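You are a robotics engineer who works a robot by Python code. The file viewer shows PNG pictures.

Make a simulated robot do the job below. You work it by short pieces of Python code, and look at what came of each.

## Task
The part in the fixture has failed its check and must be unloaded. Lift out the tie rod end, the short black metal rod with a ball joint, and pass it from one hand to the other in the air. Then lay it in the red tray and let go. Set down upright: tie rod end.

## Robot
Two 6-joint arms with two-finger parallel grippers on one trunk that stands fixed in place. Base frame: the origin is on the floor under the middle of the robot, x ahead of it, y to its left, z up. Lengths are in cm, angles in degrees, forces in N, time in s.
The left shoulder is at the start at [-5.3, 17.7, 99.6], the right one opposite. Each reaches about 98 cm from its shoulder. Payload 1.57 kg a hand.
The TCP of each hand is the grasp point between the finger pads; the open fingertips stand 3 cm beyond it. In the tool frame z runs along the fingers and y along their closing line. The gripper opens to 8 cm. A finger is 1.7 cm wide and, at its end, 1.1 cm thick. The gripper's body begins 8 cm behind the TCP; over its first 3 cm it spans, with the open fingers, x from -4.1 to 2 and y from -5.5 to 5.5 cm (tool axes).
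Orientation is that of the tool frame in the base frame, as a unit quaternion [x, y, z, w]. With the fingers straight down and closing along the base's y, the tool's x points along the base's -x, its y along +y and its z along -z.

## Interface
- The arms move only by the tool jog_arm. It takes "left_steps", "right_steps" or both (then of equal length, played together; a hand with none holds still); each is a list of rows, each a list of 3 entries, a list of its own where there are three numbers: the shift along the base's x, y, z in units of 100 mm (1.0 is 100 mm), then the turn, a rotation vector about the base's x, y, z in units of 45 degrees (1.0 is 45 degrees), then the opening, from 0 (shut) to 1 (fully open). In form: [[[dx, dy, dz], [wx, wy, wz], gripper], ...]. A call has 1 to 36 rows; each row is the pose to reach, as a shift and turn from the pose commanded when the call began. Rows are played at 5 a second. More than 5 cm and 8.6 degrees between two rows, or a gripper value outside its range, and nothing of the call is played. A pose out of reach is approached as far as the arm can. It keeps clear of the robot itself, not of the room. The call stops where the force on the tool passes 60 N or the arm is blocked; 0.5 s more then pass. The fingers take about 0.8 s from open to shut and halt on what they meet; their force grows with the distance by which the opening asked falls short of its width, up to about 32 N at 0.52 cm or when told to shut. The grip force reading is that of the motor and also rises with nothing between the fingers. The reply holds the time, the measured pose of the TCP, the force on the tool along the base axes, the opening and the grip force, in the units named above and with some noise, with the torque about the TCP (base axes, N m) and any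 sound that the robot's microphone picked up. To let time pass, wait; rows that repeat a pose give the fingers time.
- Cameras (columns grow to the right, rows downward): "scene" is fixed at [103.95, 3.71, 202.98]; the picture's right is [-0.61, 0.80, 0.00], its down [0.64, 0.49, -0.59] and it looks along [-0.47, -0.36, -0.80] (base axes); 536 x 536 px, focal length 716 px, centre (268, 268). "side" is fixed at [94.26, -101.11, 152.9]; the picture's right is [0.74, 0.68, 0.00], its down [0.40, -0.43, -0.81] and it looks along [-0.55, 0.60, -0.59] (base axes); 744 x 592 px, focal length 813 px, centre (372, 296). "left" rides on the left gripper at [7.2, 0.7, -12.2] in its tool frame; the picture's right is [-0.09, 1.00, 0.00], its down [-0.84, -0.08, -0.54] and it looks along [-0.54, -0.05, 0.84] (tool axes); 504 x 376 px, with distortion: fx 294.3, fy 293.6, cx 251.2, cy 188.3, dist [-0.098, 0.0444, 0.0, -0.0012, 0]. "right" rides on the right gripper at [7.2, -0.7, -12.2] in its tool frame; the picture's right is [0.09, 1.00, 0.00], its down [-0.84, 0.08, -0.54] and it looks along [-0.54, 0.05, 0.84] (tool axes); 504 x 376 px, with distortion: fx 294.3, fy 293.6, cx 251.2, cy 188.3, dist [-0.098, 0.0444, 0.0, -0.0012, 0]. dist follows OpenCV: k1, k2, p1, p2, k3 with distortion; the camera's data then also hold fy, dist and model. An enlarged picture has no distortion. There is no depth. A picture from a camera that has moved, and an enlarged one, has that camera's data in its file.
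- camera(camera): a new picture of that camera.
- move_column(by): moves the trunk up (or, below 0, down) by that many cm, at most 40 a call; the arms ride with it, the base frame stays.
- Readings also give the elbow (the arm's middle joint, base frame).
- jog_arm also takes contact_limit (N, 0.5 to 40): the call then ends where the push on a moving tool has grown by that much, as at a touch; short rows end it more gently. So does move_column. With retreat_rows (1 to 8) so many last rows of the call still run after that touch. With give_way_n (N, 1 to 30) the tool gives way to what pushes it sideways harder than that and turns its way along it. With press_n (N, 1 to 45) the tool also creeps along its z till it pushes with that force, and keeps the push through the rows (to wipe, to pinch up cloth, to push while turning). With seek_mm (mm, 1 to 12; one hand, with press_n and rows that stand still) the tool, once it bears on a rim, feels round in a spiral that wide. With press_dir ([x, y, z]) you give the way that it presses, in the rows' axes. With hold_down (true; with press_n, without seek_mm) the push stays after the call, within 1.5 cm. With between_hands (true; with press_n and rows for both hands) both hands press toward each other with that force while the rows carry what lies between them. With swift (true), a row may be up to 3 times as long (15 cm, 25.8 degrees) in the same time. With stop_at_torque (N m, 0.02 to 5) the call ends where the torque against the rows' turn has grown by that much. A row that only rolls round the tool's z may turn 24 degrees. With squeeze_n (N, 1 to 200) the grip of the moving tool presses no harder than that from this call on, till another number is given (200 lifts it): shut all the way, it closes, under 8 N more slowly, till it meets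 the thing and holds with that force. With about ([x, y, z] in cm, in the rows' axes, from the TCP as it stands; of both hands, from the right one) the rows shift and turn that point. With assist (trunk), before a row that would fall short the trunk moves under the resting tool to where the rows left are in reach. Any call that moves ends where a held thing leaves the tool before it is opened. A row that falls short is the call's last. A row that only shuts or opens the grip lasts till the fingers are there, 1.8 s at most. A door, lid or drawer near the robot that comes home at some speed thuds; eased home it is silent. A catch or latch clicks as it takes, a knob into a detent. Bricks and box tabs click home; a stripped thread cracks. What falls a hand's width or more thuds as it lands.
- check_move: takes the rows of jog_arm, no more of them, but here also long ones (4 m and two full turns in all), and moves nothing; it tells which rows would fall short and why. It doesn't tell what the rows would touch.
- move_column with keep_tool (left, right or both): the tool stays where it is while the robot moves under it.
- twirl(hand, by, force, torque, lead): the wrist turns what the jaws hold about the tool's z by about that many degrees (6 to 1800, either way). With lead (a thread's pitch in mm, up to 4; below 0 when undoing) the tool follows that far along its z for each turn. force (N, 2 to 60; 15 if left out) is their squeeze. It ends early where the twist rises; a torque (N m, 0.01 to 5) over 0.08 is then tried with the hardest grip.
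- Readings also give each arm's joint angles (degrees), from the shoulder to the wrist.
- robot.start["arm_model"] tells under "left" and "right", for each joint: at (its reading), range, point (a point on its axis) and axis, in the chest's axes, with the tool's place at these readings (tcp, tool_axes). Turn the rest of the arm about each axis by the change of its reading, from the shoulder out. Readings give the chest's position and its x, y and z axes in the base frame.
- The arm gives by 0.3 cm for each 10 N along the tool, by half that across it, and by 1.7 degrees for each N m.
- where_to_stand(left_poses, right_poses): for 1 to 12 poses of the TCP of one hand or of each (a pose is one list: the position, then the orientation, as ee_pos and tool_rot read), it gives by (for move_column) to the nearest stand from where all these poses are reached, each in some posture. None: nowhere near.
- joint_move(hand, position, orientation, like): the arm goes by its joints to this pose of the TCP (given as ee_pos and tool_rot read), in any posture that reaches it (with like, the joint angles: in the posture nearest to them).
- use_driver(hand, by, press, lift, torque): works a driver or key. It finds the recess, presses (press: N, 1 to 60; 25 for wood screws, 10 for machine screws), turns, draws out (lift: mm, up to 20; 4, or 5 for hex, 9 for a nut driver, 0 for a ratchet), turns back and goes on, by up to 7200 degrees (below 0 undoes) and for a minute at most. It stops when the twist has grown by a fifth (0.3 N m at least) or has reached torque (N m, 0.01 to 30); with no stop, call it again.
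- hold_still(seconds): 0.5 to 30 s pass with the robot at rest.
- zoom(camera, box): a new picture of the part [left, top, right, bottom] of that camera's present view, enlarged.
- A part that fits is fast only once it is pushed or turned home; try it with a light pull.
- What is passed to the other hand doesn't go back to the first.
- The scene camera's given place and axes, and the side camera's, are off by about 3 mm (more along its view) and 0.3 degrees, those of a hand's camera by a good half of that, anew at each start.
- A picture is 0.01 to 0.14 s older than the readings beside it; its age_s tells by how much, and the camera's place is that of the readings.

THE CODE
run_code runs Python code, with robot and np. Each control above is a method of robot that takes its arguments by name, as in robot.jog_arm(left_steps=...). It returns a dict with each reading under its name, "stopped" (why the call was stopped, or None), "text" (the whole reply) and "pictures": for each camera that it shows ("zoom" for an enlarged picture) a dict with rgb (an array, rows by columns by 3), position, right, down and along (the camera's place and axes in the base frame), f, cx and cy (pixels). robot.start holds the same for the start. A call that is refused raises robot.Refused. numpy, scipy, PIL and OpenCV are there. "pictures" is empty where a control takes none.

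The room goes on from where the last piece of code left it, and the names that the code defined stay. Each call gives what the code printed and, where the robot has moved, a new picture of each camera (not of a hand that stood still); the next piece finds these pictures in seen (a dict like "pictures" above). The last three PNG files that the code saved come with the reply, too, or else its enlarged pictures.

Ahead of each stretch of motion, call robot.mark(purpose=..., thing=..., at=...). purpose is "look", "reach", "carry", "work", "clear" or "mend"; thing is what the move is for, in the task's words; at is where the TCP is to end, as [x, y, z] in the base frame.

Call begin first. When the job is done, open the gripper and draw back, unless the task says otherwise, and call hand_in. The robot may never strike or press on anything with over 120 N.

Request:
begin()

```text
The code runs in /workdir/runs/start0.
t: 0.0
left_ee_pos: [40.65, -7.7, 113.91]
left_tool_rot: [-0.001, 1.0, 0.0, 0.0]
left_contact_force: [-0.1, 0.7, -0.4]
left_wrist_torque: [-0.03, -0.03, 0.02]
left_finger_gap: 8.02
left_finger_force: 0.1
left_joint angles: [-32.0, 12.3, 0.0, 73.9, -4.3, 83.2, 32.3]
left_elbow: [5.41, 13.94, 131.97]
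right_ee_pos: [6.05, -51.75, 116.72]
right_tool_rot: [0.0, 1.0, -0.001, 0.0]
right_contact_force: [0.2, 0.4, 0.1]
right_wrist_torque: [0.0, 0.01, 0.01]
right_finger_gap: 8.0
right_finger_force: 0.1
right_joint angles: [80.4, -11.0, 0.0, 78.0, 7.9, 88.6, -80.5]
right_elbow: [-1.61, -11.45, 132.97]
trunk travel left (down, up): [-27.8, 5.0]
chest position: [-8.21, -0.03, 99.97]
chest axes: [[0.9903, 0.0, -0.139], [0.0, 1.0, 0.0], [0.139, 0.0, 0.9903]]
at 0 s; pictures: scene, right, left, side
```

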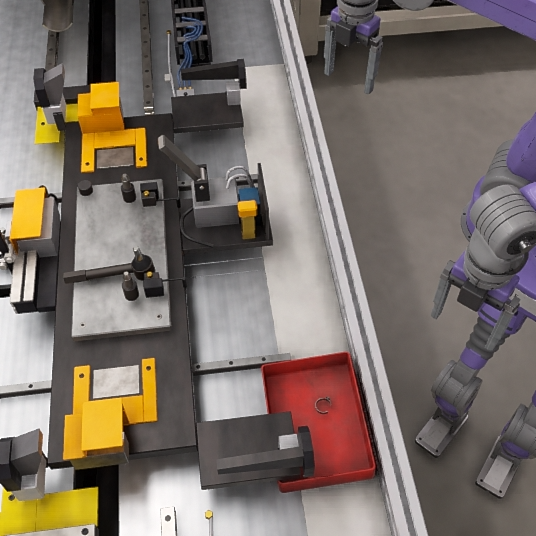

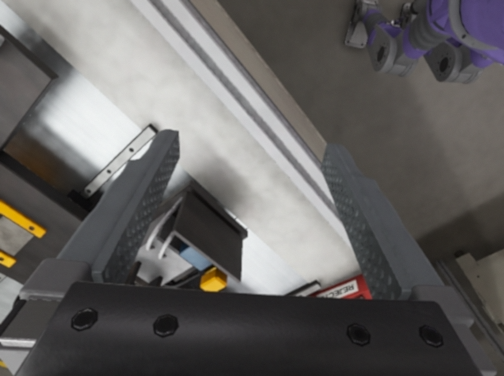

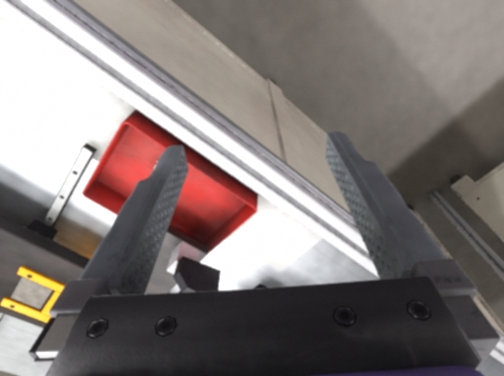

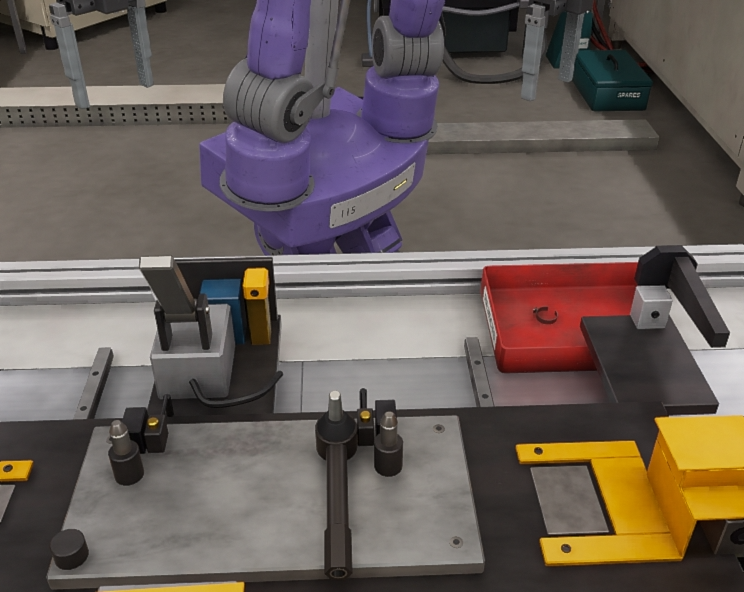

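```python
import json
from PIL import Image
print(robot.start.keys())
print(json.dumps(robot.start['arm_model']))
print(robot.start['text'])
Z={}
def zoom(name,cam,box):
    r=robot.zoom(camera=cam,box=box)
    p=r['pictures']['zoom']; Z[name]=p
    Image.fromarray(p['rgb']).save(name+'.png')
    print(name,{k:v for k,v in p.items() if k!='rgb'},p['rgb'].shape)
    return p
zoom('sc1','scene',[55,215,175,335])
zoom('sd1','side',[240,380,440,590])
zoom('sd2','side',[465,220,744,440])
```

```text
dict_keys(['stopped', 'text', 't', 'left_ee_pos', 'left_tool_rot', 'left_contact_force', 'left_wrist_torque', 'left_finger_gap', 'left_finger_force', 'left_joint angles', 'left_elbow', 'right_ee_pos', 'right_tool_rot', 'right_contact_force', 'right_wrist_torque', 'right_finger_gap', 'right_finger_force', 'right_joint angles', 'right_elbow', 'trunk travel left (down, up)', 'chest position', 'chest axes', 'pictures', 'arm_model'])
{"left": {"at": [-32.03, 12.26, 0.0, 73.87, -4.25, 83.23, 32.28], "range": [[-129.0, 129.0], [-52.0, 84.0], [0.0, 0.0], [28.0, 167.0], [-164.0, 164.0], [-115.0, 115.0], [-172.0, 172.0]], "point": [[3.0, 17.66, -16.19], [3.0, 17.66, 0.0], [4.85, 16.5, 10.06], [9.18, 13.79, 33.54], [34.98, -2.35, 42.34], [43.46, -7.65, 42.34], [44.36, -7.66, 35.9]], "axis": [[0.0, 0.0, 1.0], [0.0, 0.0, 0.0], [0.0, 0.0, 0.0], [0.0, 0.0, 0.0], [-0.8478, 0.5304, 0.0], [0.5289, 0.8454, 0.0742], [-0.139, 0.0001, 0.9903]], "slides": [false, false, false, false, false, false, false], "tcp": [46.51, -7.66, 20.55], "tool_axes": [[-0.9903, 0.0, -0.139], [0.0, 1.0, -0.0001], [0.139, -0.0001, -0.9903]]}, "right": {"at": [80.38, -10.96, 0.0, 78.01, 7.88, 88.59, -80.47], "range": [[-129.0, 129.0], [-52.0, 84.0], [0.0, 0.0], [28.0, 167.0], [-164.0, 164.0], [-115.0, 115.0], [-172.0, 172.0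]], "point": [[3.0, -17.66, -16.19], [3.0, -17.66, 0.0], [2.67, -15.73, 10.11], [1.91, -11.22, 33.69], [7.09, -41.77, 40.28], [8.76, -51.63, 40.28], [9.66, -51.64, 33.84]], "axis": [[0.0, 0.0, -1.0], [0.0, 0.0, 0.0], [0.0, 0.0, 0.0], [0.0, 0.0, 0.0], [0.1671, -0.9859, 0.0], [0.9766, 0.1655, 0.1371], [0.1392, -0.0014, -0.9903]], "slides": [false, false, false, false, false, false, false], "tcp": [11.82, -51.66, 18.49], "tool_axes": [[-0.9903, 0.0, -0.1392], [0.0002, 1.0, -0.0014], [0.1392, -0.0014, -0.9903]]}}
t: 0.0
left_ee_pos: [40.65, -7.7, 113.91]
left_tool_rot: [-0.001, 1.0, 0.0, 0.0]
left_contact_force: [-0.1, 0.7, -0.4]
left_wrist_torque: [-0.03, -0.03, 0.02]
left_finger_gap: 8.02
left_finger_force: 0.1
left_joint angles: [-32.0, 12.3, 0.0, 73.9, -4.3, 83.2, 32.3]
left_elbow: [5.41, 13.94, 131.97]
right_ee_pos: [6.05, -51.75, 116.72]
right_tool_rot: [0.0, 1.0, -0.001, 0.0]
right_contact_force: [0.2, 0.4, 0.1]
right_wrist_torque: [0.0, 0.01, 0.01]
right_finger_gap: 8.0
right_finger_force: 0.1
right_joint angles: [80.4, -11.0, 0.0, 78.0, 7.9, 88.6, -80.5]
right_elbow: [-1.61, -11.45, 132.97]
trunk travel left (down, up): [-27.8, 5.0]
chest position: [-8.21, -0.03, 99.97]
chest axes: [[0.9903, 0.0, -0.139], [0.0, 1.0, 0.0], [0.139, 0.0, 0.9903]]
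sc1 {'position': array([103.95,   3.71, 202.98]), 'right': array([-0.6063,  0.7952,  0.    ]), 'down': array([ 0.6396,  0.4876, -0.5943]), 'along': array([-0.4726, -0.3603, -0.8043]), 'f': 3197.8, 'cx': 951.4, 'cy': 236.7, 'age_s': 0.114} (536, 536, 3)
sd1 {'position': array([  94.26, -101.11,  152.9 ]), 'right': array([0.7378, 0.675 , 0.    ]), 'down': array([ 0.397 , -0.4339, -0.8088]), 'along': array([-0.546 ,  0.5967, -0.5881]), 'f': 2292.6, 'cx': 462.2, 'cy': -236.8, 'age_s': 0.115} (592, 744, 3)
sd2 {'position': array([  94.26, -101.11,  152.9 ]), 'right': array([0.7378, 0.675 , 0.    ]), 'down': array([ 0.397 , -0.4339, -0.8088]), 'along': array([-0.546 ,  0.5967, -0.5881]), 'f': 2168.7, 'cx': -248.0, 'cy': 205.3, 'age_s': 0.115} (592, 744, 3)
at 0 s; pictures: sc1.png, sd1.png, sd2.png
```

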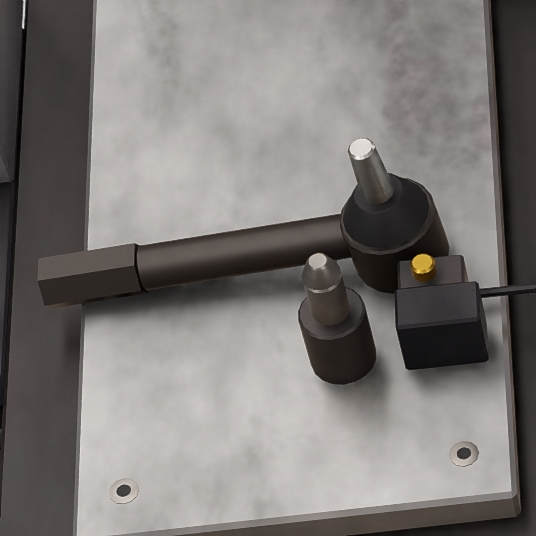

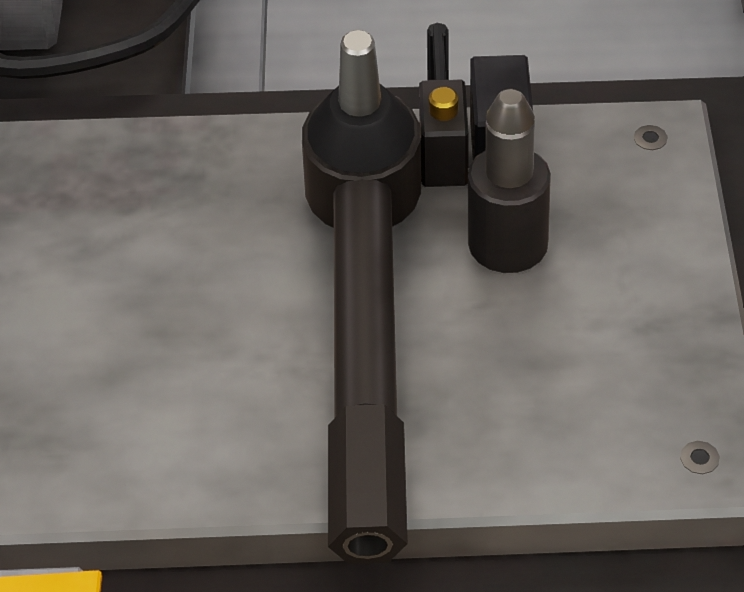

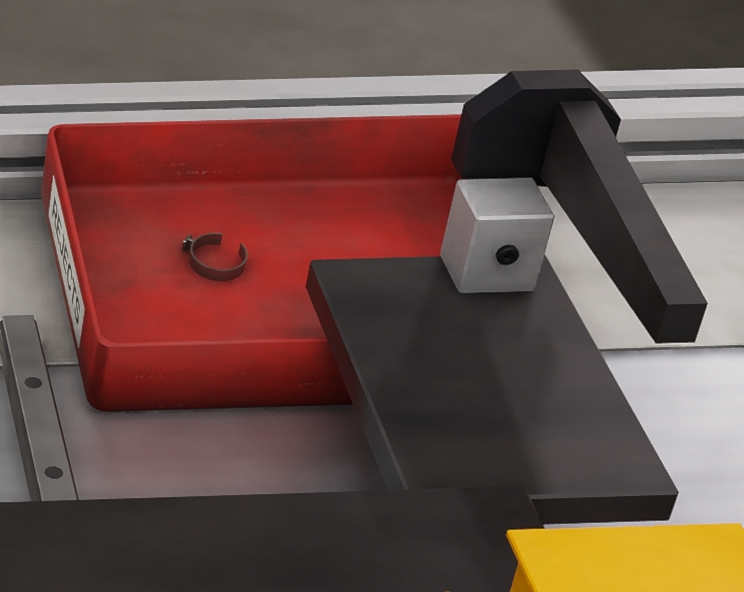

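```python
np.set_printoptions(precision=2,suppress=True,linewidth=150)
def ray(p,u,v):
    d=np.array(p['along'])+np.array(p['right'])*(u-p['cx'])/p['f']+np.array(p['down'])*(v-p['cy'])/p.get('fy',p['f'])
    return np.array(p['position'],float),d/np.linalg.norm(d)
def tri(*obs):
    A=np.zeros((3,3));b=np.zeros(3);R=[]
    for p,u,v in obs:
        o,d=ray(p,u,v);M=np.eye(3)-np.outer(d,d);A+=M;b+=M@o;R.append((o,M))
    x=np.linalg.solve(A,b)
    return x,[round(float(np.linalg.norm(M@(x-o))),2) for o,M in R]
def onz(p,u,v,z):
    o,d=ray(p,u,v);return o+d*(z-o[2])/d[2]
def proj(p,x):
    d=np.array(x)-p['position'];z=d@p['along']
    return np.array([p['cx']+p['f']*(d@p['right'])/z,p['cy']+p.get('fy',p['f'])*(d@p['down'])/z])
S=robot.start['pictures']
a,b=Z['sc1'],Z['sd1']
print('stud top',tri((a,361,148),(b,358,42)))
print('pin top',tri((a,317,260),(b,511,96)))
print('yellow',tri((a,423,263),(b,443,96)))
print('screw1',tri((a,464,453),(b,650,137)))
print('screw2',tri((a,124,491),(b,700,457)))
print('hex end top',tri((a,39,269),(b,367,528)))
print('hex start top',tri((a,135,254),(b,365,405)))
zoom('sc2','scene',[240,335,400,495])
zoom('sc3','scene',[110,235,170,295])
zoom('sd3','side',[290,380,390,470])
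```

```text
stud top (array([ 55.2 , -63.13, 102.03]), [0.25, 0.25])
pin top (array([ 59.98, -61.09, 101.31]), [0.24, 0.24])
yellow (array([ 55.89, -59.86,  97.71]), [0.27, 0.27])
screw1 (array([ 60.4 , -54.  ,  94.48]), [0.25, 0.25])
screw2 (array([ 69.97, -63.56,  94.44]), [0.21, 0.21])
hex end top (array([ 65.11, -73.1 ,  96.19]), [0.19, 0.19])
hex start top (array([ 62.29, -70.26,  96.59]), [0.23, 0.23])
sc2 {'position': array([103.95,   3.71, 202.98]), 'right': array([-0.61,  0.8 ,  0.  ]), 'down': array([ 0.64,  0.49, -0.59]), 'along': array([-0.47, -0.36, -0.8 ]), 'f': 2398.4, 'cx': 93.8, 'cy': -224.4, 'age_s': 0.114} (536, 536, 3)
sc3 {'position': array([103.95,   3.71, 202.98]), 'right': array([-0.61,  0.8 ,  0.  ]), 'down': array([ 0.64,  0.49, -0.59]), 'along': array([-0.47, -0.36, -0.8 ]), 'f': 6395.6, 'cx': 1411.5, 'cy': 294.8, 'age_s': 0.114} (536, 536, 3)
sd3 {'position': array([  94.26, -101.11,  152.9 ]), 'right': array([0.74, 0.68, 0.  ]), 'down': array([ 0.4 , -0.43, -0.81]), 'along': array([-0.55,  0.6 , -0.59]), 'f': 5349.4, 'cx': 582.5, 'cy': -552.5, 'age_s': 0.115} (592, 744, 3)
at 0 s; pictures: sc2.png, sc3.png, sd3.png
```

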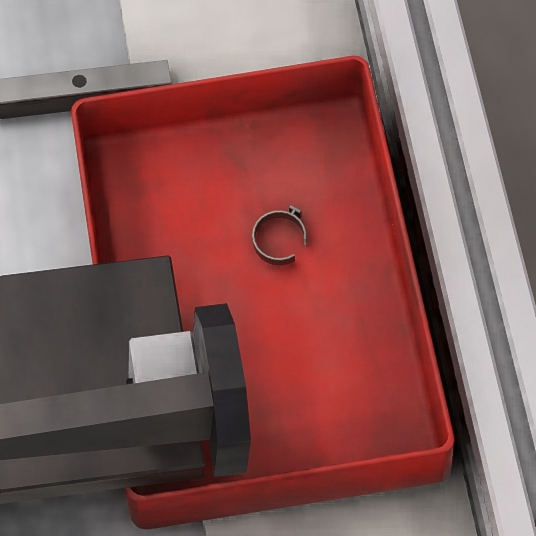

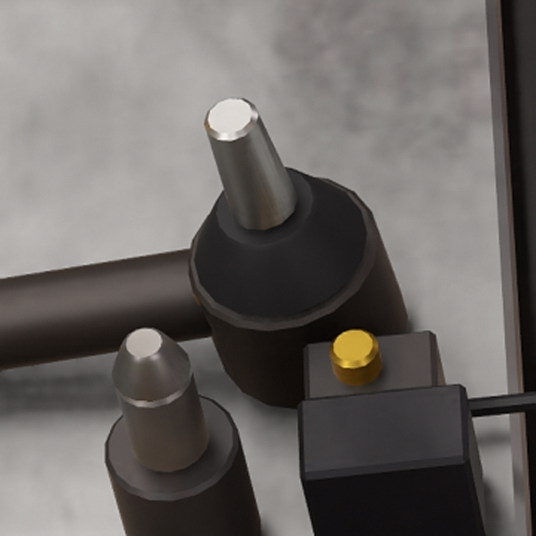

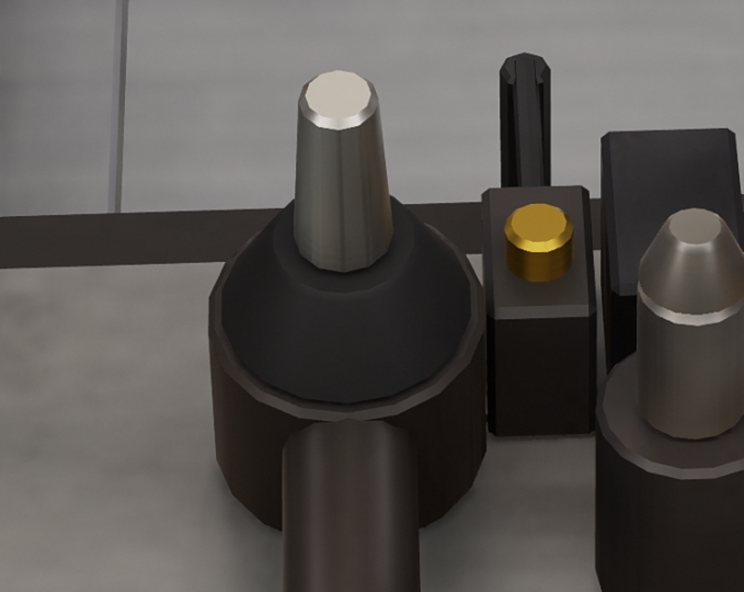

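```python
U=np.array([1,1,0])/2**.5; V=np.array([1,-1,0])/2**.5; EZ=np.array([0,0,1.])
def uvz(x): return np.array([x@U,x@V,x[2]])
def xyz(u,v,z): return u*U+v*V+z*EZ
def T(n,*o):
    x,e=tri(*o);print(n,x,'uvz',uvz(x),e);return x
a,b=Z['sc2'],Z['sd2']
T('tray rim near-robot/right',(a,366,58),(b,52,127))
T('tray rim far/right',(a,74,102),(b,101,345))
T('clip screw',(a,294,210),(b,187,243))
T('bracket corner',(a,170,256),(b,311,261))
T('cube top corner',(a,191,332),(b,457,180))
T('cube top corner2',(a,130,338),(b,475,216))
T('rail hole',(a,79,81),(b,33,382))
T('tray floor corner',(a,360,97),(b,66,187))
a,b=Z['sc3'],Z['sd3']
T('stud top',(a,231,115),(b,338,94))
T('pin top',(a,144,342),(b,695,226))
T('yellow',(a,354,348),(b,538,225))
zoom('sc4','scene',[55,250,115,310])
zoom('sd4','side',[290,505,390,590])
zoom('sc5','scene',[180,395,330,505])
```

```text
tray rim near-robot/right [ 44.13 -23.52  91.35] uvz [14.58 47.84 91.35] [0.27, 0.27]
tray rim far/right [ 55.12 -34.7   90.05] uvz [14.44 63.51 90.05] [0.26, 0.26]
clip screw [ 52.03 -22.41  87.41] uvz [20.95 52.64 87.41] [0.27, 0.27]
bracket corner [ 59.85 -24.94  91.76] uvz [24.69 59.95 91.76] [0.26, 0.26]
cube top corner [ 64.1  -20.71  96.16] uvz [30.68 59.97 96.16] [0.28, 0.28]
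cube top corner2 [ 66.09 -22.81  96.24] uvz [30.6  62.86 96.24] [0.32, 0.32]
rail hole [ 52.73 -36.2   87.38] uvz [11.69 62.88 87.38] [0.3, 0.3]
tray floor corner [ 44.87 -23.18  88.01] uvz [15.34 48.11 88.01] [0.01, 0.01]
stud top [ 55.17 -63.13 102.09] uvz [ -5.62  83.65 102.09] [0.25, 0.25]
pin top [ 59.96 -61.09 101.26] uvz [ -0.8   85.59 101.26] [0.24, 0.24]
yellow [ 55.91 -59.86  97.7 ] uvz [-2.8  81.86 97.7 ] [0.27, 0.27]
sc4 {'position': array([103.95,   3.71, 202.98]), 'right': array([-0.61,  0.8 ,  0.  ]), 'down': array([ 0.64,  0.49, -0.59]), 'along': array([-0.47, -0.36, -0.8 ]), 'f': 6395.6, 'cx': 1902.8, 'cy': 160.8, 'age_s': 0.114} (536, 536, 3)
sd4 {'position': array([  94.26, -101.11,  152.9 ]), 'right': array([0.74, 0.68, 0.  ]), 'down': array([ 0.4 , -0.43, -0.81]), 'along': array([-0.55,  0.6 , -0.59]), 'f': 5664.1, 'cx': 594.9, 'cy': -1455.6, 'age_s': 0.115} (592, 744, 3)
sc5 {'position': array([103.95,   3.71, 202.98]), 'right': array([-0.61,  0.8 ,  0.  ]), 'down': array([ 0.64,  0.49, -0.59]), 'along': array([-0.47, -0.36, -0.8 ]), 'f': 2558.2, 'cx': 314.5, 'cy': -382.3, 'age_s': 0.114} (536, 536, 3)
at 0 s; pictures: sc4.png, sd4.png, sc5.png
```

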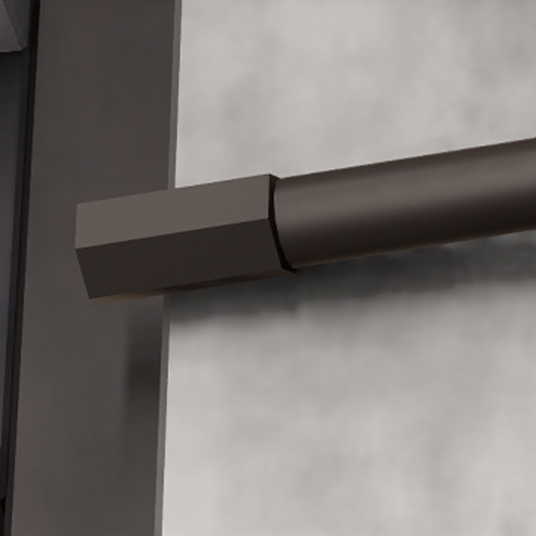

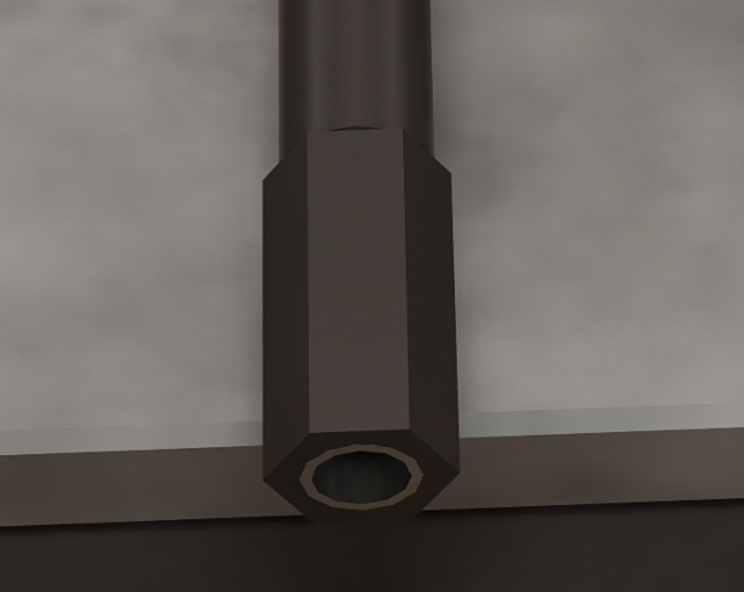

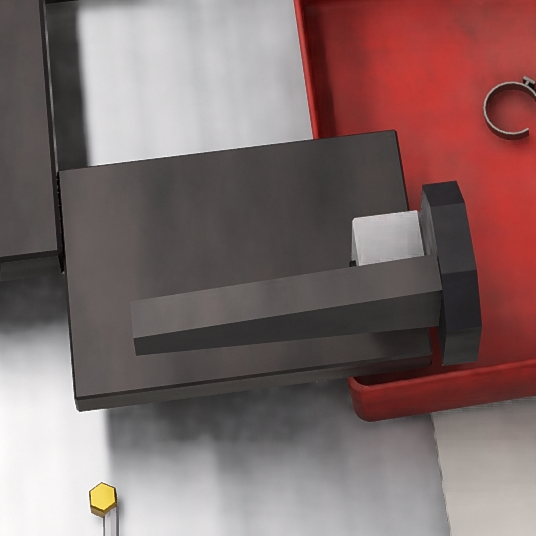

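```python
a,b=Z['sc4'],Z['sd4']
T('hex end -u',(a,77,204),(b,310,433))
T('hex end +u',(a,75,249),(b,409,429))
T('hex start -u',(a,270,174),(b,307,132))
T('hex start +u',(a,269,218),(b,402,128))
T('hex end side +u',(a,89,298),(b,460,471))
T('hex start side +u',(a,281,268),(b,451,174))
a,b=Z['sc5'],Z['sd2']
T('arm tip top -u',(a,131,301),(b,668,305))
T('arm tip top +u',(a,133,338),(b,706,303))
T('arm root top -u',(a,438,256),(b,560,102))
T('arm root top +u',(a,441,290),(b,593,101))
T('bracket far +u',(a,75,398),(b,677,492))
a=Z['sc2']
for n,(u,v) in dict(c1=(366,58),c2=(74,102),c3=(452,445),c4=(130,492)).items():
    print(n,uvz(onz(a,u,v,91.0)))
print('floor c3',uvz(onz(a,447,478,86.7)),uvz(onz(a,140,528,86.7)))
print('clip',uvz(onz(a,279,235,87.6)),uvz(onz(a,253,235,87.6)),uvz(onz(a,306,235,87.6)))
zoom('f1','side',[40,0,170,115])
zoom('f2','side',[490,0,620,115])
zoom('f3','scene',[305,10,400,105])
```

```text
hex end -u [ 64.73 -73.51  96.23] uvz [-6.21 97.75 96.23] [0.22, 0.22]
hex end +u [ 65.55 -72.69  96.23] uvz [-5.05 97.75 96.23] [0.22, 0.22]
hex start -u [ 61.89 -70.67  96.58] uvz [-6.21 93.74 96.58] [0.24, 0.24]
hex start +u [ 62.71 -69.85  96.6 ] uvz [-5.05 93.73 96.6 ] [0.23, 0.23]
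hex end side +u [ 65.9  -72.22  95.27] uvz [-4.47 97.66 95.27] [0.22, 0.22]
hex start side +u [ 63.08 -69.4   95.62] uvz [-4.47 93.68 95.62] [0.23, 0.23]
arm tip top -u [ 75.93 -27.24  99.26] uvz [34.43 72.95 99.26] [0.2, 0.2]
arm tip top +u [ 77.05 -26.14  99.28] uvz [36.   72.97 99.28] [0.26, 0.26]
arm root top -u [ 66.75 -17.94 100.21] uvz [ 34.51  59.88 100.21] [0.26, 0.26]
arm root top +u [ 67.85 -16.96 100.25] uvz [ 35.99  59.97 100.25] [0.3, 0.3]
bracket far +u [ 78.82 -28.55  91.89] uvz [35.54 75.92 91.89] [0.25, 0.25]
c1 [14.65 47.92 91.  ]
c2 [15.2  63.72 91.  ]
c3 [36.13 48.09 91.  ]
c4 [36.34 63.78 91.  ]
floor c3 [36.21 47.84 86.7 ] [36.65 63.28 86.7 ]
clip [22.6  53.87 87.6 ] [22.42 55.22 87.6 ] [22.79 52.47 87.6 ]
f1 {'position': array([  94.26, -101.11,  152.9 ]), 'right': array([0.74, 0.68, 0.  ]), 'down': array([ 0.4 , -0.43, -0.81]), 'along': array([-0.55,  0.6 , -0.59]), 'f': 4186.5, 'cx': 1746.5, 'cy': 1523.8, 'age_s': 0.115} (592, 744, 3)
f2 {'position': array([  94.26, -101.11,  152.9 ]), 'right': array([0.74, 0.68, 0.  ]), 'down': array([ 0.4 , -0.43, -0.81]), 'along': array([-0.55,  0.6 , -0.59]), 'f': 4186.5, 'cx': -570.1, 'cy': 1523.8, 'age_s': 0.115} (592, 744, 3)
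f3 {'position': array([103.95,   3.71, 202.98]), 'right': array([-0.61,  0.8 ,  0.  ]), 'down': array([ 0.64,  0.49, -0.59]), 'along': array([-0.47, -0.36, -0.8 ]), 'f': 4039.3, 'cx': -208.8, 'cy': 1455.7, 'age_s': 0.114} (536, 536, 3)
at 0 s; pictures: f1.png, f2.png, f3.png
```

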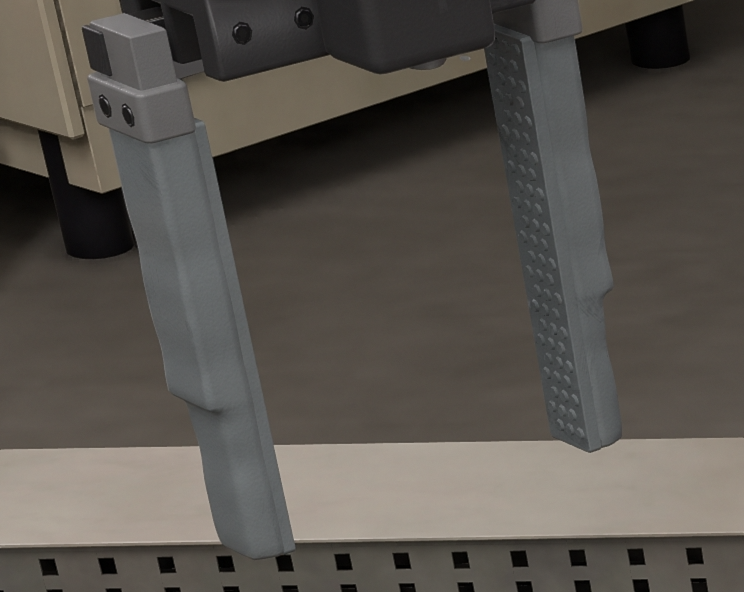

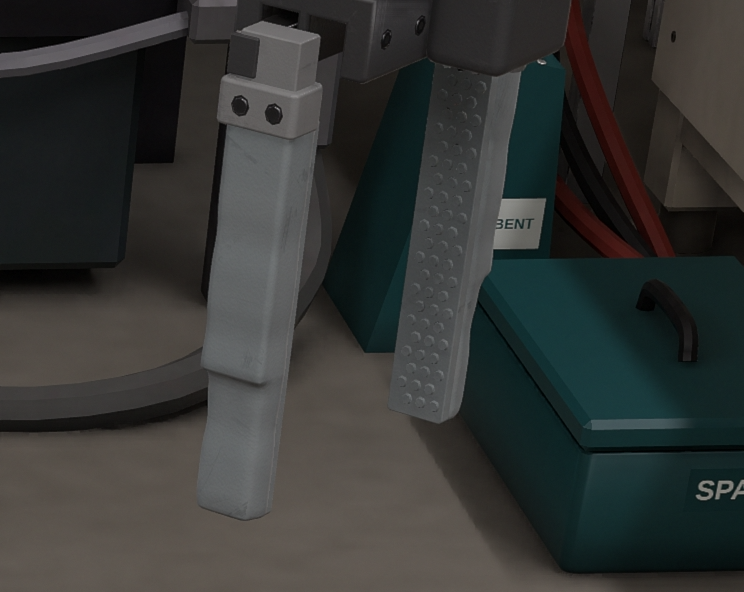

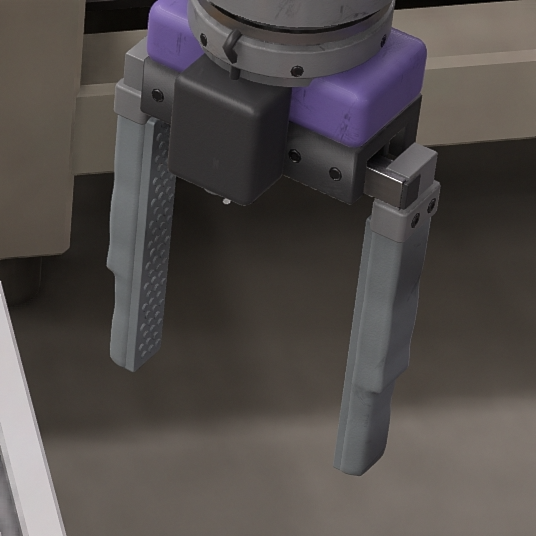

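```python
from scipy.spatial.transform import Rotation as Rot, Slerp
st=robot.start
for h,names in (('right',['f1','f3']),('left',['f2'])):
    P=np.array(st[h+'_ee_pos']);R=Rot.from_quat(st[h+'_tool_rot'])
    for n in names:
        for sy in (-1,1):
            print(h,n,sy,[proj(Z[n],P+R.apply([sx*0.85,sy*4,3])) for sx in (-1,1)])
R0=Rot.from_quat([0,1,0,0])
def Rz(d): return Rot.from_euler('z',d,degrees=True)
def pose(p,R): return [float(x) for x in p]+[float(x) for x in R.as_quat()]
for yaw in (-45,135):
    p=xyz(-5.63,88,97.5)
    print(p,yaw,robot.where_to_stand(right_poses=[pose(p,Rz(yaw)*R0)])['text'])
    print(p,yaw,'L',robot.where_to_stand(left_poses=[pose(p,Rz(yaw)*R0)])['text'])
```

```text
right f1 -1 [array([297.88, 552.98]), array([258.32, 533.49])]
right f1 1 [array([585.81, 457.11]), array([545.49, 439.38])]
right f3 -1 [array([126.77, 351.28]), array([154.61, 326.22])]
right f3 1 [array([322.5 , 443.97]), array([349.77, 417.85])]
left f2 -1 [array([269.66, 513.83]), array([213.63, 496.35])]
left f2 1 [array([435.75, 426.68]), array([380.74, 410.66])]
[ 58.24 -66.21  97.5 ] -45 by: None
[ 58.24 -66.21  97.5 ] -45 L by: None
[ 58.24 -66.21  97.5 ] 135 by: None
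[ 58.24 -66.21  97.5 ] 135 L by: None
at 0 s; pictures: scene, side
```

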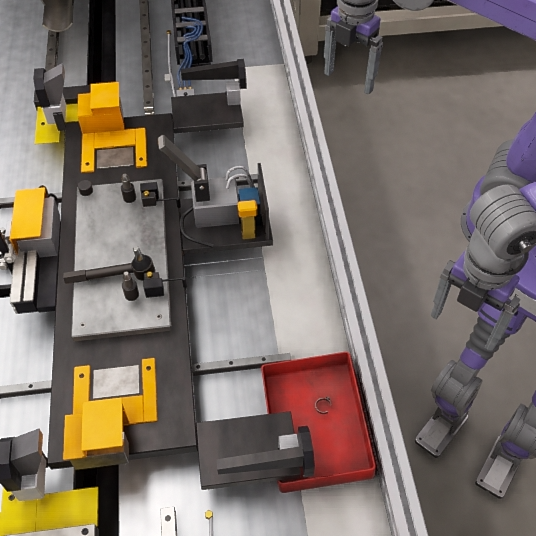

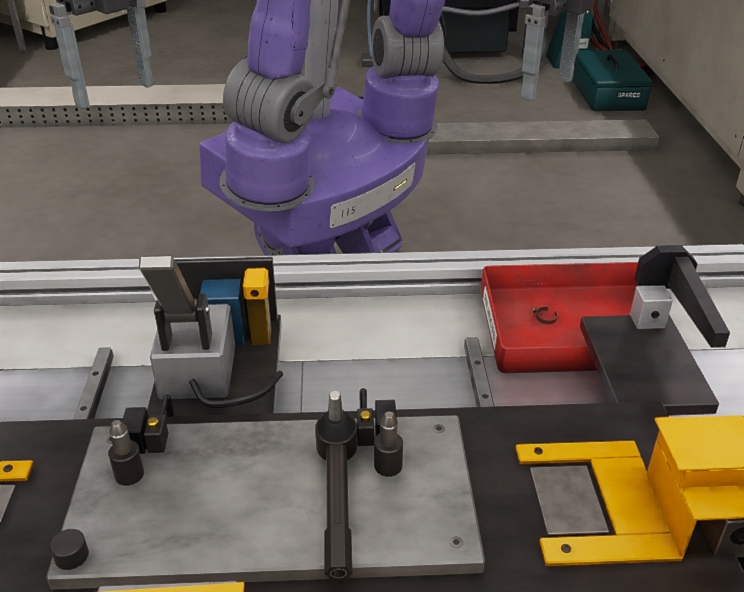

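```python
def fixrot(obs):
    A=[];B=[]
    for p,u,v,X in obs:
        o,d=ray(p,u,v);t=X-o;A.append(t/np.linalg.norm(t));B.append(d)
    # smallest rotation
    J=np.vstack([-np.array([[0,-b[2],b[1]],[b[2],0,-b[0]],[-b[1],b[0],0]]) for b in B]+[0.3*np.eye(3)*0.3])
    r=np.concatenate([a-b for a,b in zip(A,B)]+[np.zeros(3)])
    return Rot.from_rotvec(np.linalg.lstsq(J,r,rcond=None)[0])
PR=np.array(st['right_ee_pos']);PL=np.array(st['left_ee_pos'])
C={}
C['side']=fixrot([(Z['f1'],570.5,443.5,PR+[0,4,-3]),(Z['f2'],415,416,PL+[0,4,-3])])
C['scene']=fixrot([(Z['f3'],147,360,PR+[0,-4,-3]),(Z['f3'],335,468,PR+[0.78,4,-3])])
print({k:np.degrees(v.as_rotvec()) for k,v in C.items()})
def cal(p):
    k='scene' if p['position'][2]>190 else 'side'
    q=dict(p)
    for n in('right','down','along'): q[n]=C[k].apply(np.array(p[n],float))
    return q
K={n:cal(p) for n,p in Z.items()}
a,b=K['sc3'],K['sd3']
T('stud top',(a,231,115),(b,338,94));T('pin top',(a,144,342),(b,695,226));T('yellow',(a,354,348),(b,538,225))
a,b=K['sc1'],K['sd1']
T('screw1',(a,464,453),(b,650,137));T('screw2',(a,124,491),(b,700,457))
a,b=K['sc4'],K['sd4']
T('hex end -u',(a,77,204),(b,310,433));T('hex end +u',(a,75,249),(b,409,429));T('hex start -u',(a,270,174),(b,307,132));T('hex start +u',(a,269,218),(b,402,128))
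a,b=K['sc2'],K['sd2']
T('tray rim near/right',(a,364,59),(b,54,127));T('tray rim far/right',(a,75,103),(b,101,344))
T('clip screw',(a,294,210),(b,187,243));T('bracket corner',(a,170,256),(b,311,261));T('rail hole',(a,79,81),(b,33,382))
a,b=cal(S['scene']),cal(S['side'])
T('lever tip',(a,162,140),(b,157,262));T('yellow post',(a,248,205),(b,256,276))
for th in (15,20,25,30,35,40):
    R=Rot.from_rotvec(-np.radians(th)*U)*Rz(-45)*R0
    p=xyz(-5.63,87.9,96.15)-1.9*R.apply([0,0,1])
    print(th,uvz(R.apply([0,0,1])),robot.where_to_stand(right_poses=[pose(p,R),pose(p+[0,0,8],R)])['text'])
zoom('d1','scene',[270,415,325,485])
zoom('d2','side',[620,235,735,335])
zoom('d3','side',[475,255,595,380])
```

```text
{'side': array([-0.02, -0.04,  0.08]), 'scene': array([-0.2 ,  0.22,  0.15])}
stud top [ 55.21 -63.49 102.5 ] uvz [ -5.86  83.93 102.5 ] [0.0, 0.0]
pin top [ 59.97 -61.45 101.66] uvz [ -1.05  85.85 101.66] [0.01, 0.01]
yellow [ 55.92 -60.24  98.12] uvz [-3.05 82.14 98.12] [0.03, 0.03]
screw1 [ 60.38 -54.39  94.89] uvz [ 4.23 81.15 94.89] [0.02, 0.02]
screw2 [ 69.95 -63.91  94.9 ] uvz [ 4.27 94.65 94.9 ] [0.01, 0.01]
hex end -u [ 64.77 -73.82  96.75] uvz [-6.4  98.   96.75] [0.0, 0.0]
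hex end +u [ 65.58 -73.01  96.74] uvz [-5.25 98.   96.74] [0.01, 0.01]
hex start -u [ 61.93 -71.    97.07] uvz [-6.41 94.   97.07] [0.01, 0.01]
hex start +u [ 62.74 -70.18  97.08] uvz [-5.26 93.99 97.08] [0.01, 0.01]
tray rim near/right [ 44.21 -24.02  91.75] uvz [14.28 48.24 91.75] [0.01, 0.01]
tray rim far/right [ 55.04 -35.07  90.4 ] uvz [14.12 63.71 90.4 ] [0.04, 0.04]
clip screw [ 51.94 -22.88  87.74] uvz [20.55 52.9  87.74] [0.02, 0.02]
bracket corner [ 59.74 -25.38  92.07] uvz [24.3  60.19 92.07] [0.04, 0.04]
rail hole [ 52.67 -36.64  87.76] uvz [11.33 63.15 87.76] [0.05, 0.05]
lever tip [ 39.59 -69.83 113.07] uvz [-21.39  77.37 113.07] [0.18, 0.18]
yellow post [ 34.06 -54.7  101.13] uvz [-14.6   62.76 101.13] [0.02, 0.02]
15 [-0.    0.26 -0.97] by: None
20 [-0.    0.34 -0.94] by: None
25 [ 0.    0.42 -0.91] by: None
30 [-0.    0.5  -0.87] by: None
35 [ 0.    0.57 -0.82] by: 0.0
40 [ 0.    0.64 -0.77] by: 0.0
d1 {'position': array([103.95,   3.71, 202.98]), 'right': array([-0.61,  0.8 ,  0.  ]), 'down': array([ 0.64,  0.49, -0.59]), 'along': array([-0.47, -0.36, -0.8 ]), 'f': 5482.0, 'cx': 42.1, 'cy': -1125.6, 'age_s': 0.114} (536, 536, 3)
d2 {'position': array([  94.26, -101.11,  152.9 ]), 'right': array([0.74, 0.68, 0.  ]), 'down': array([ 0.4 , -0.43, -0.81]), 'along': array([-0.55,  0.6 , -0.59]), 'f': 4814.5, 'cx': -1436.6, 'cy': 361.1, 'age_s': 0.115} (592, 744, 3)
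d3 {'position': array([  94.26, -101.11,  152.9 ]), 'right': array([0.74, 0.68, 0.  ]), 'down': array([ 0.4 , -0.43, -0.81]), 'along': array([-0.55,  0.6 , -0.59]), 'f': 3851.6, 'cx': -400.0, 'cy': 194.2, 'age_s': 0.115} (592, 744, 3)
at 0 s; pictures: scene, side, d1.png, d2.png, d3.png
```

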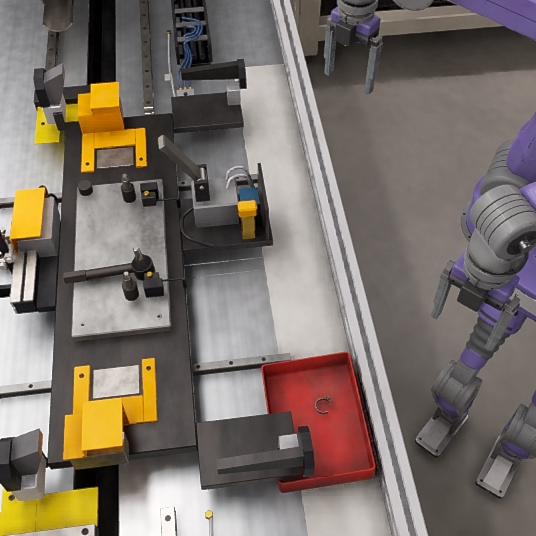

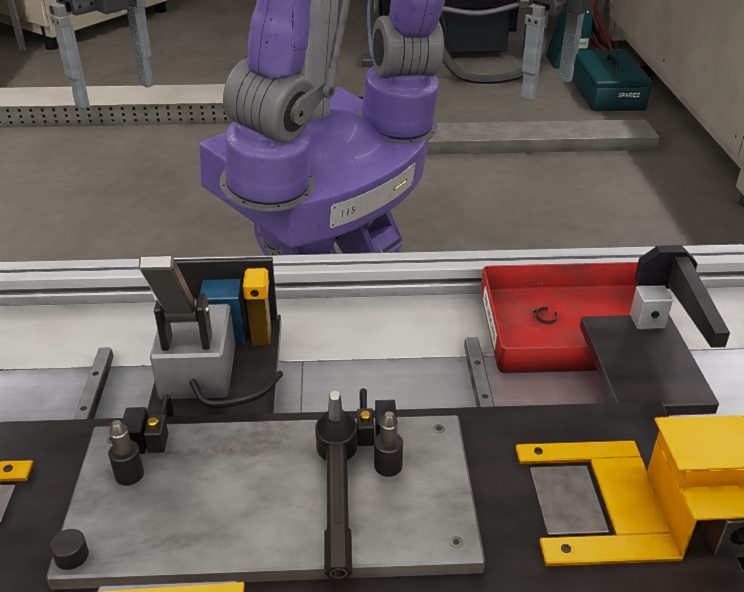

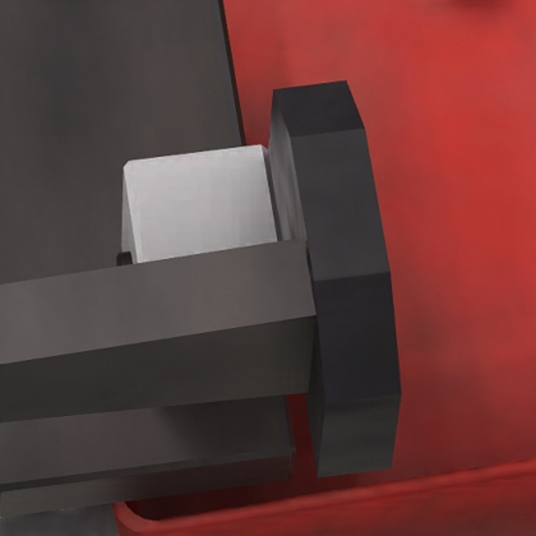

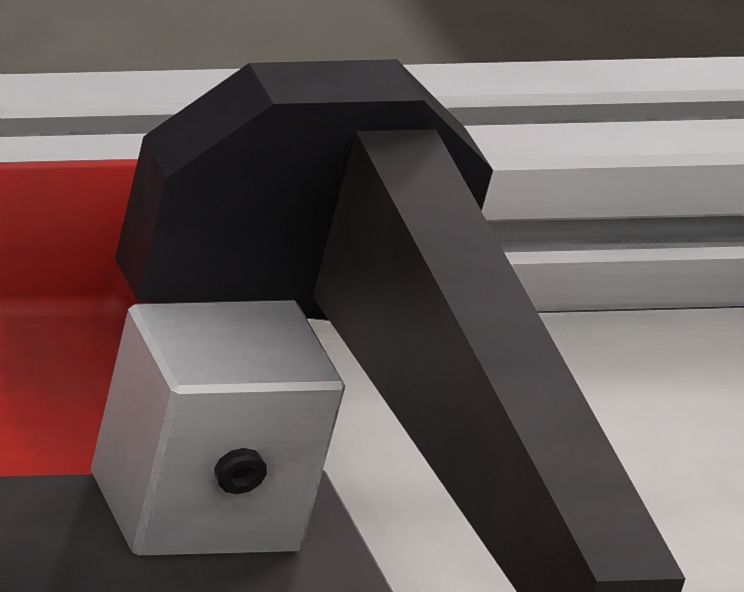

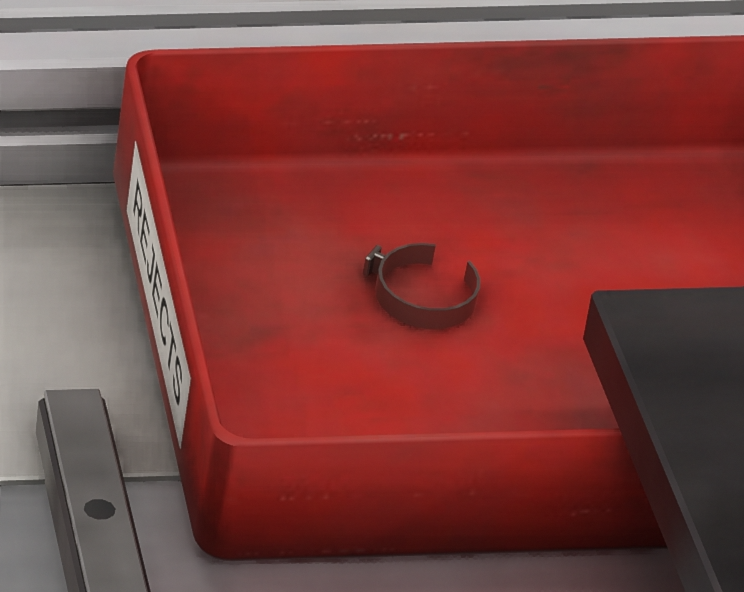

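```python
K={n:cal(p) for n,p in Z.items()}
a,b=K['d1'],K['d2']
T('disc -u near',(a,346,80),(b,144,137));T('disc -u far',(a,273,89),(b,166,178))
T('disc top -u near',(a,364,126),(b,250,63));T('disc top +u near',(a,388,271),(b,398,60));T('disc +u',(a,401,392),(b,492,170))
zoom('c1','scene',[303,385,343,425]);zoom('c2','side',[520,295,570,335])
K={n:cal(p) for n,p in Z.items()}
CMD={h:(np.array(st[h+'_ee_pos'],float),Rot.from_quat(st[h+'_tool_rot']),1.0) for h in('left','right')}
def ease(t): return 0.5-0.5*np.cos(np.pi*np.clip(t,0,1))
def bez(P,t):
    P=[np.array(p,float) for p in P]
    while len(P)>1: P=[a*(1-t)+b*t for a,b in zip(P,P[1:])]
    return P[0]
def path(start,ctrl,R1,g1,n,rw=(0,1),gw=(0,1),f=ease):
    p0,Ra,g0=start;rv=(R1*Ra.inv()).as_rotvec();out=[]
    for i in range(1,n+1):
        t=i/n
        out.append((bez([p0]+list(ctrl),f(t)),Rot.from_rotvec(rv*f((t-rw[0])/(rw[1]-rw[0])))*Ra,g0+(g1-g0)*ease((t-gw[0])/(gw[1]-gw[0]))))
    return out
def rows(h,W):
    p0,Ra,_=CMD[h]
    return [[[float(x) for x in (p-p0)/10],[float(x) for x in np.degrees((R*Ra.inv()).as_rotvec())/45],float(np.clip(g,0,1))] for p,R,g in W]
def steps(h,W):
    A=[CMD[h]]+W
    return max(np.linalg.norm(b[0]-a[0]) for a,b in zip(A,A[1:])),max(np.degrees((b[1]*a[1].inv()).magnitude()) for a,b in zip(A,A[1:]))
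def check(**W):
    r=robot.check_move(**{h+'_steps':rows(h,w) for h,w in W.items()});print(r['text']);return r
def go(opts={},**W):
    global last
    r=robot.jog_arm(**{h+'_steps':rows(h,w) for h,w in W.items()},**opts)
    for h,w in W.items():
        CMD[h]=w[-1]
        print(h,'err uvz',uvz(np.array(r[h+'_ee_pos'])-w[-1][0]),'rot',uvz(np.degrees((Rot.from_quat(r[h+'_tool_rot'])*w[-1][1].inv()).as_rotvec())))
    print(r['text']);last=r;return r
# part frame: x along rod from housing axis, z along stud, origin on rod axis at housing axis
def Ry(d): return Rot.from_euler('y',d,degrees=True)
def Rx(d): return Rot.from_euler('x',d,degrees=True)
Rp=Rz(-45)*Ry(4.8)
hs=xyz(-5.835,94.0,97.075)-Rp.apply([0,0,1.0])
stud=xyz(-5.86,83.93,102.5)
loc=Rp.inv().apply(stud-hs);print('stud from hex start',loc)
Op=hs+Rp.apply([loc[0],0,0]);print('origin',uvz(Op))
def grasp(O,R,s,tilt,tip,flip=False,roll=0):
    Rt=R*Rx(roll)*Ry(-tilt)*(Rz(180) if flip else Rz(0))*R0
    return O+R.apply([s,0,0])-(3-tip)*Rt.apply([0,0,1]),Rt
pg,Rg=grasp(Op,Rp,4.8,43,1.1)
print('grasp',pg,uvz(pg),uvz(Rg.apply([0,0,1])),'tip low',uvz(pg+Rg.apply([0.85,0,3])))
check(right=[(pg+[0,0,9]-3*V,Rg,.4),(pg,Rg,.4),(pg+[0,0,8],Rg,.4)])
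```

```text
disc -u near [ 63.01 -19.94  99.5 ] uvz [30.45 58.66 99.5 ] [0.04, 0.04]
disc -u far [ 64.05 -21.01  99.5 ] uvz [30.44 60.14 99.5 ] [0.05, 0.05]
disc top -u near [ 64.28 -18.7  101.24] uvz [ 32.23  58.67 101.24] [0.03, 0.03]
disc top +u near [ 66.42 -16.58 101.22] uvz [ 35.24  58.69 101.22] [0.05, 0.05]
disc +u [ 67.96 -15.33  98.99] uvz [37.22 58.89 98.99] [0.4, 0.4]
c1 {'position': array([103.95,   3.71, 202.98]), 'right': array([-0.61,  0.8 ,  0.  ]), 'down': array([ 0.64,  0.49, -0.59]), 'along': array([-0.47, -0.36, -0.8 ]), 'f': 9593.4, 'cx': -469.0, 'cy': -1567.8, 'age_s': 0.114} (536, 536, 3)
c2 {'position': array([  94.26, -101.11,  152.9 ]), 'right': array([0.74, 0.68, 0.  ]), 'down': array([ 0.4 , -0.43, -0.81]), 'along': array([-0.55,  0.6 , -0.59]), 'f': 12036.1, 'cx': -2188.4, 'cy': 14.8, 'age_s': 0.115} (592, 744, 3)
stud from hex start [-10.49  -0.03   5.56]
origin [-5.83 83.46 96.96]
grasp [ 57.44 -65.7   98.05] [-5.83 87.07 98.05] [-0.    0.62 -0.79] tip low [-5.83 88.26 95.16]
every row is in reach
at 0 s; pictures: scene, side, c1.png, c2.png
```

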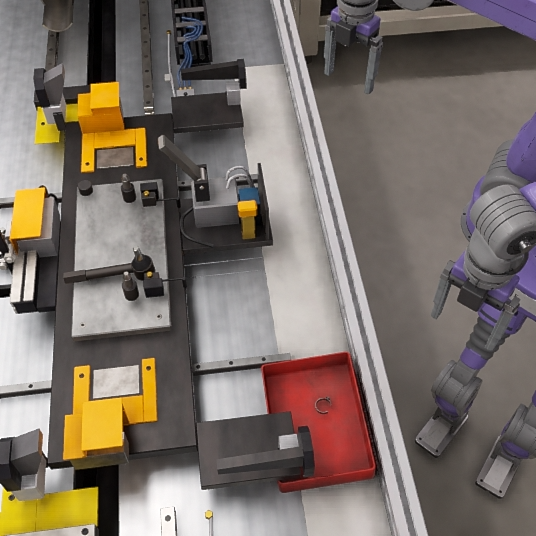

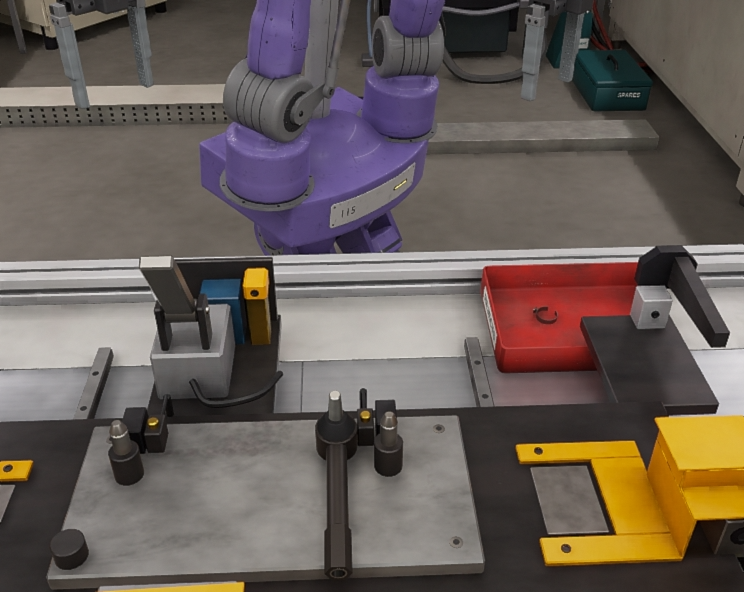

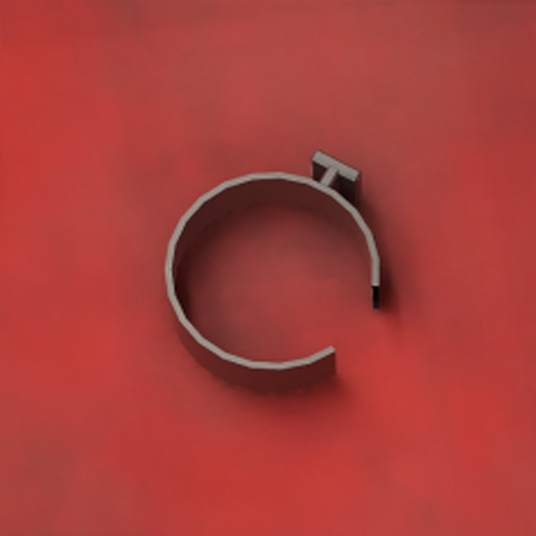

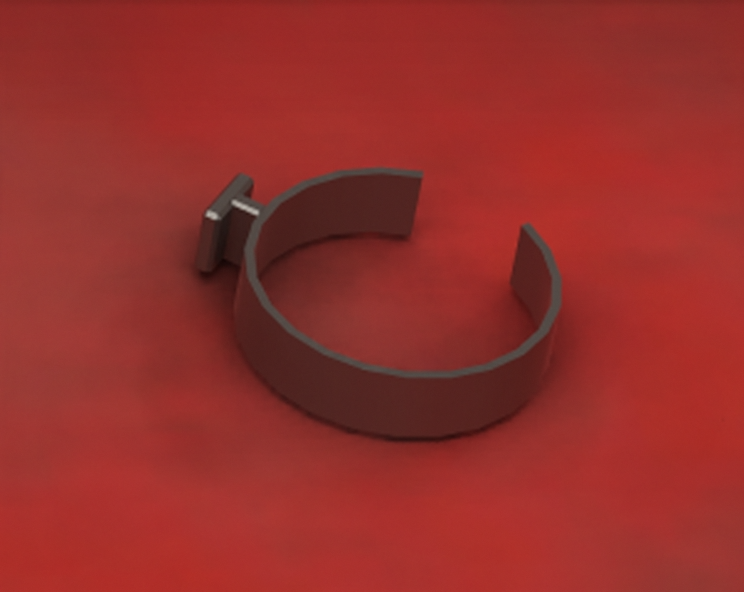

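```python
a,b=K['c1'],K['c2']
T('clip end1 top',(a,376,285),(b,422,175));T('clip end1 bot',(a,376,307),(b,410,238))
T('clip end2 top',(a,332,349),(b,526,227));T('clip end2 bot',(a,334,373),(b,513,288))
print('clip centre',uvz(onz(a,272,271,87.85)),uvz(onz(a,165,271,87.85)))
a=K['sc2']
for n,(u,v,z) in dict(c1=(366,58,91.7),c2=(74,102,90.4),c3=(452,445,91.7),c4=(130,492,90.4)).items():
    print(n,uvz(onz(a,u,v,z)))
pg,Rg=grasp(Op,Rp,4.8,43,0.9)
Rf=Rz(72)*Ry(4.3);Of=xyz(20.8,58.9,87.05+2.05)
for H in ([47,-33,108],[50,-31,106]):
  for s1,tl in ((7.6,0),(7.6,-8),(8.5,-8)):
    Rh=Rz(72)*Ry(0);Oh=np.array(H,float)
    pr,Rr=grasp(Oh,Rh,4.8,43,0.9)
    pl,Rl=grasp(Oh,Rh,s1,tl,1.0,flip=True)
    pf,Rlf=grasp(Of,Rf,s1,tl,1.0,flip=True)
    L0=CMD['left'];back=pr-12*Rr.apply([0,0,1])
    WR=[(pg+[0,0,9]-3*V,Rg,.4),(pg,Rg,.22),(pg+[0,0,9],Rg,.22),(pr,Rr,.22),(pr,Rr,.22),(back,Rr,.5),(back,Rr,.5),(back,Rr,.5)]
    WL=[L0,L0,L0,(pl+[0,0,6]+Rh.apply([3,0,0]),Rl,.5),(pl,Rl,.5),(pl,Rl,.22),(pf+[0,0,9],Rlf,.22),(pf,Rlf,.22)]
    print(H,s1,tl);check(left=WL,right=WR)
```

```text
clip end1 top [ 53.05 -21.42  88.03] uvz [22.37 52.65 88.03] [0.04, 0.04]
clip end1 bot [ 53.   -21.39  87.29] uvz [22.35 52.61 87.29] [0.03, 0.03]
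clip end2 top [ 54.12 -21.37  87.96] uvz [23.15 53.38 87.96] [0.05, 0.05]
clip end2 bot [ 54.06 -21.32  87.22] uvz [23.15 53.3  87.22] [0.04, 0.04]
clip centre [21.95 53.97 87.85] [21.77 55.36 87.85]
c1 [14.22 48.12 91.7 ]
c2 [14.09 63.78 90.4 ]
c3 [35.66 48.26 91.7 ]
c4 [35.44 63.8  90.4 ]
[47, -33, 108] 7.6 0
left hand would fall short: row 4, 5, 6, 7, 8 (row 4: the arm is stretched; short by 6.0 cm and 35.0 degrees; another posture of the arm reaches the last pose; with assist the robot looks for a place from which the rows are in reach)
[47, -33, 108] 7.6 -8
left hand would fall short: row 4, 5, 6, 7 (row 4: the arm is stretched; short by 4.5 cm and 26.0 degrees; another posture of the arm reaches the last pose; with assist the robot looks for a place from which the rows are in reach)
[47, -33, 108] 8.5 -8
left hand would fall short: row 4, 5, 6, 7 (row 4: the arm is stretched; short by 4.2 cm and 25.0 degrees; another posture of the arm reaches the last pose; with assist the robot looks for a place from which the rows are in reach)
[50, -31, 106] 7.6 0
left hand would fall short: row 4, 5, 6, 7, 8 (row 4: the arm is stretched; short by 6.0 cm and 35.0 degrees; another posture of the arm reaches the last pose; with assist the robot looks for a place from which the rows are in reach)
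[50, -31, 106] 7.6 -8
left hand would fall short: row 4, 5, 6, 7 (row 4: the arm is stretched; short by 4.7 cm and 27.0 degrees; another posture of the arm reaches the last pose; with assist the robot looks for a place from which the rows are in reach)
[50, -31, 106] 8.5 -8
left hand would fall short: row 4, 5, 6, 7 (row 4: the arm is stretched; short by 4.5 cm and 26.0 degrees; another posture of the arm reaches the last pose; with assist the robot looks for a place from which the rows are in reach)
at 0 s; pictures: scene, side
```

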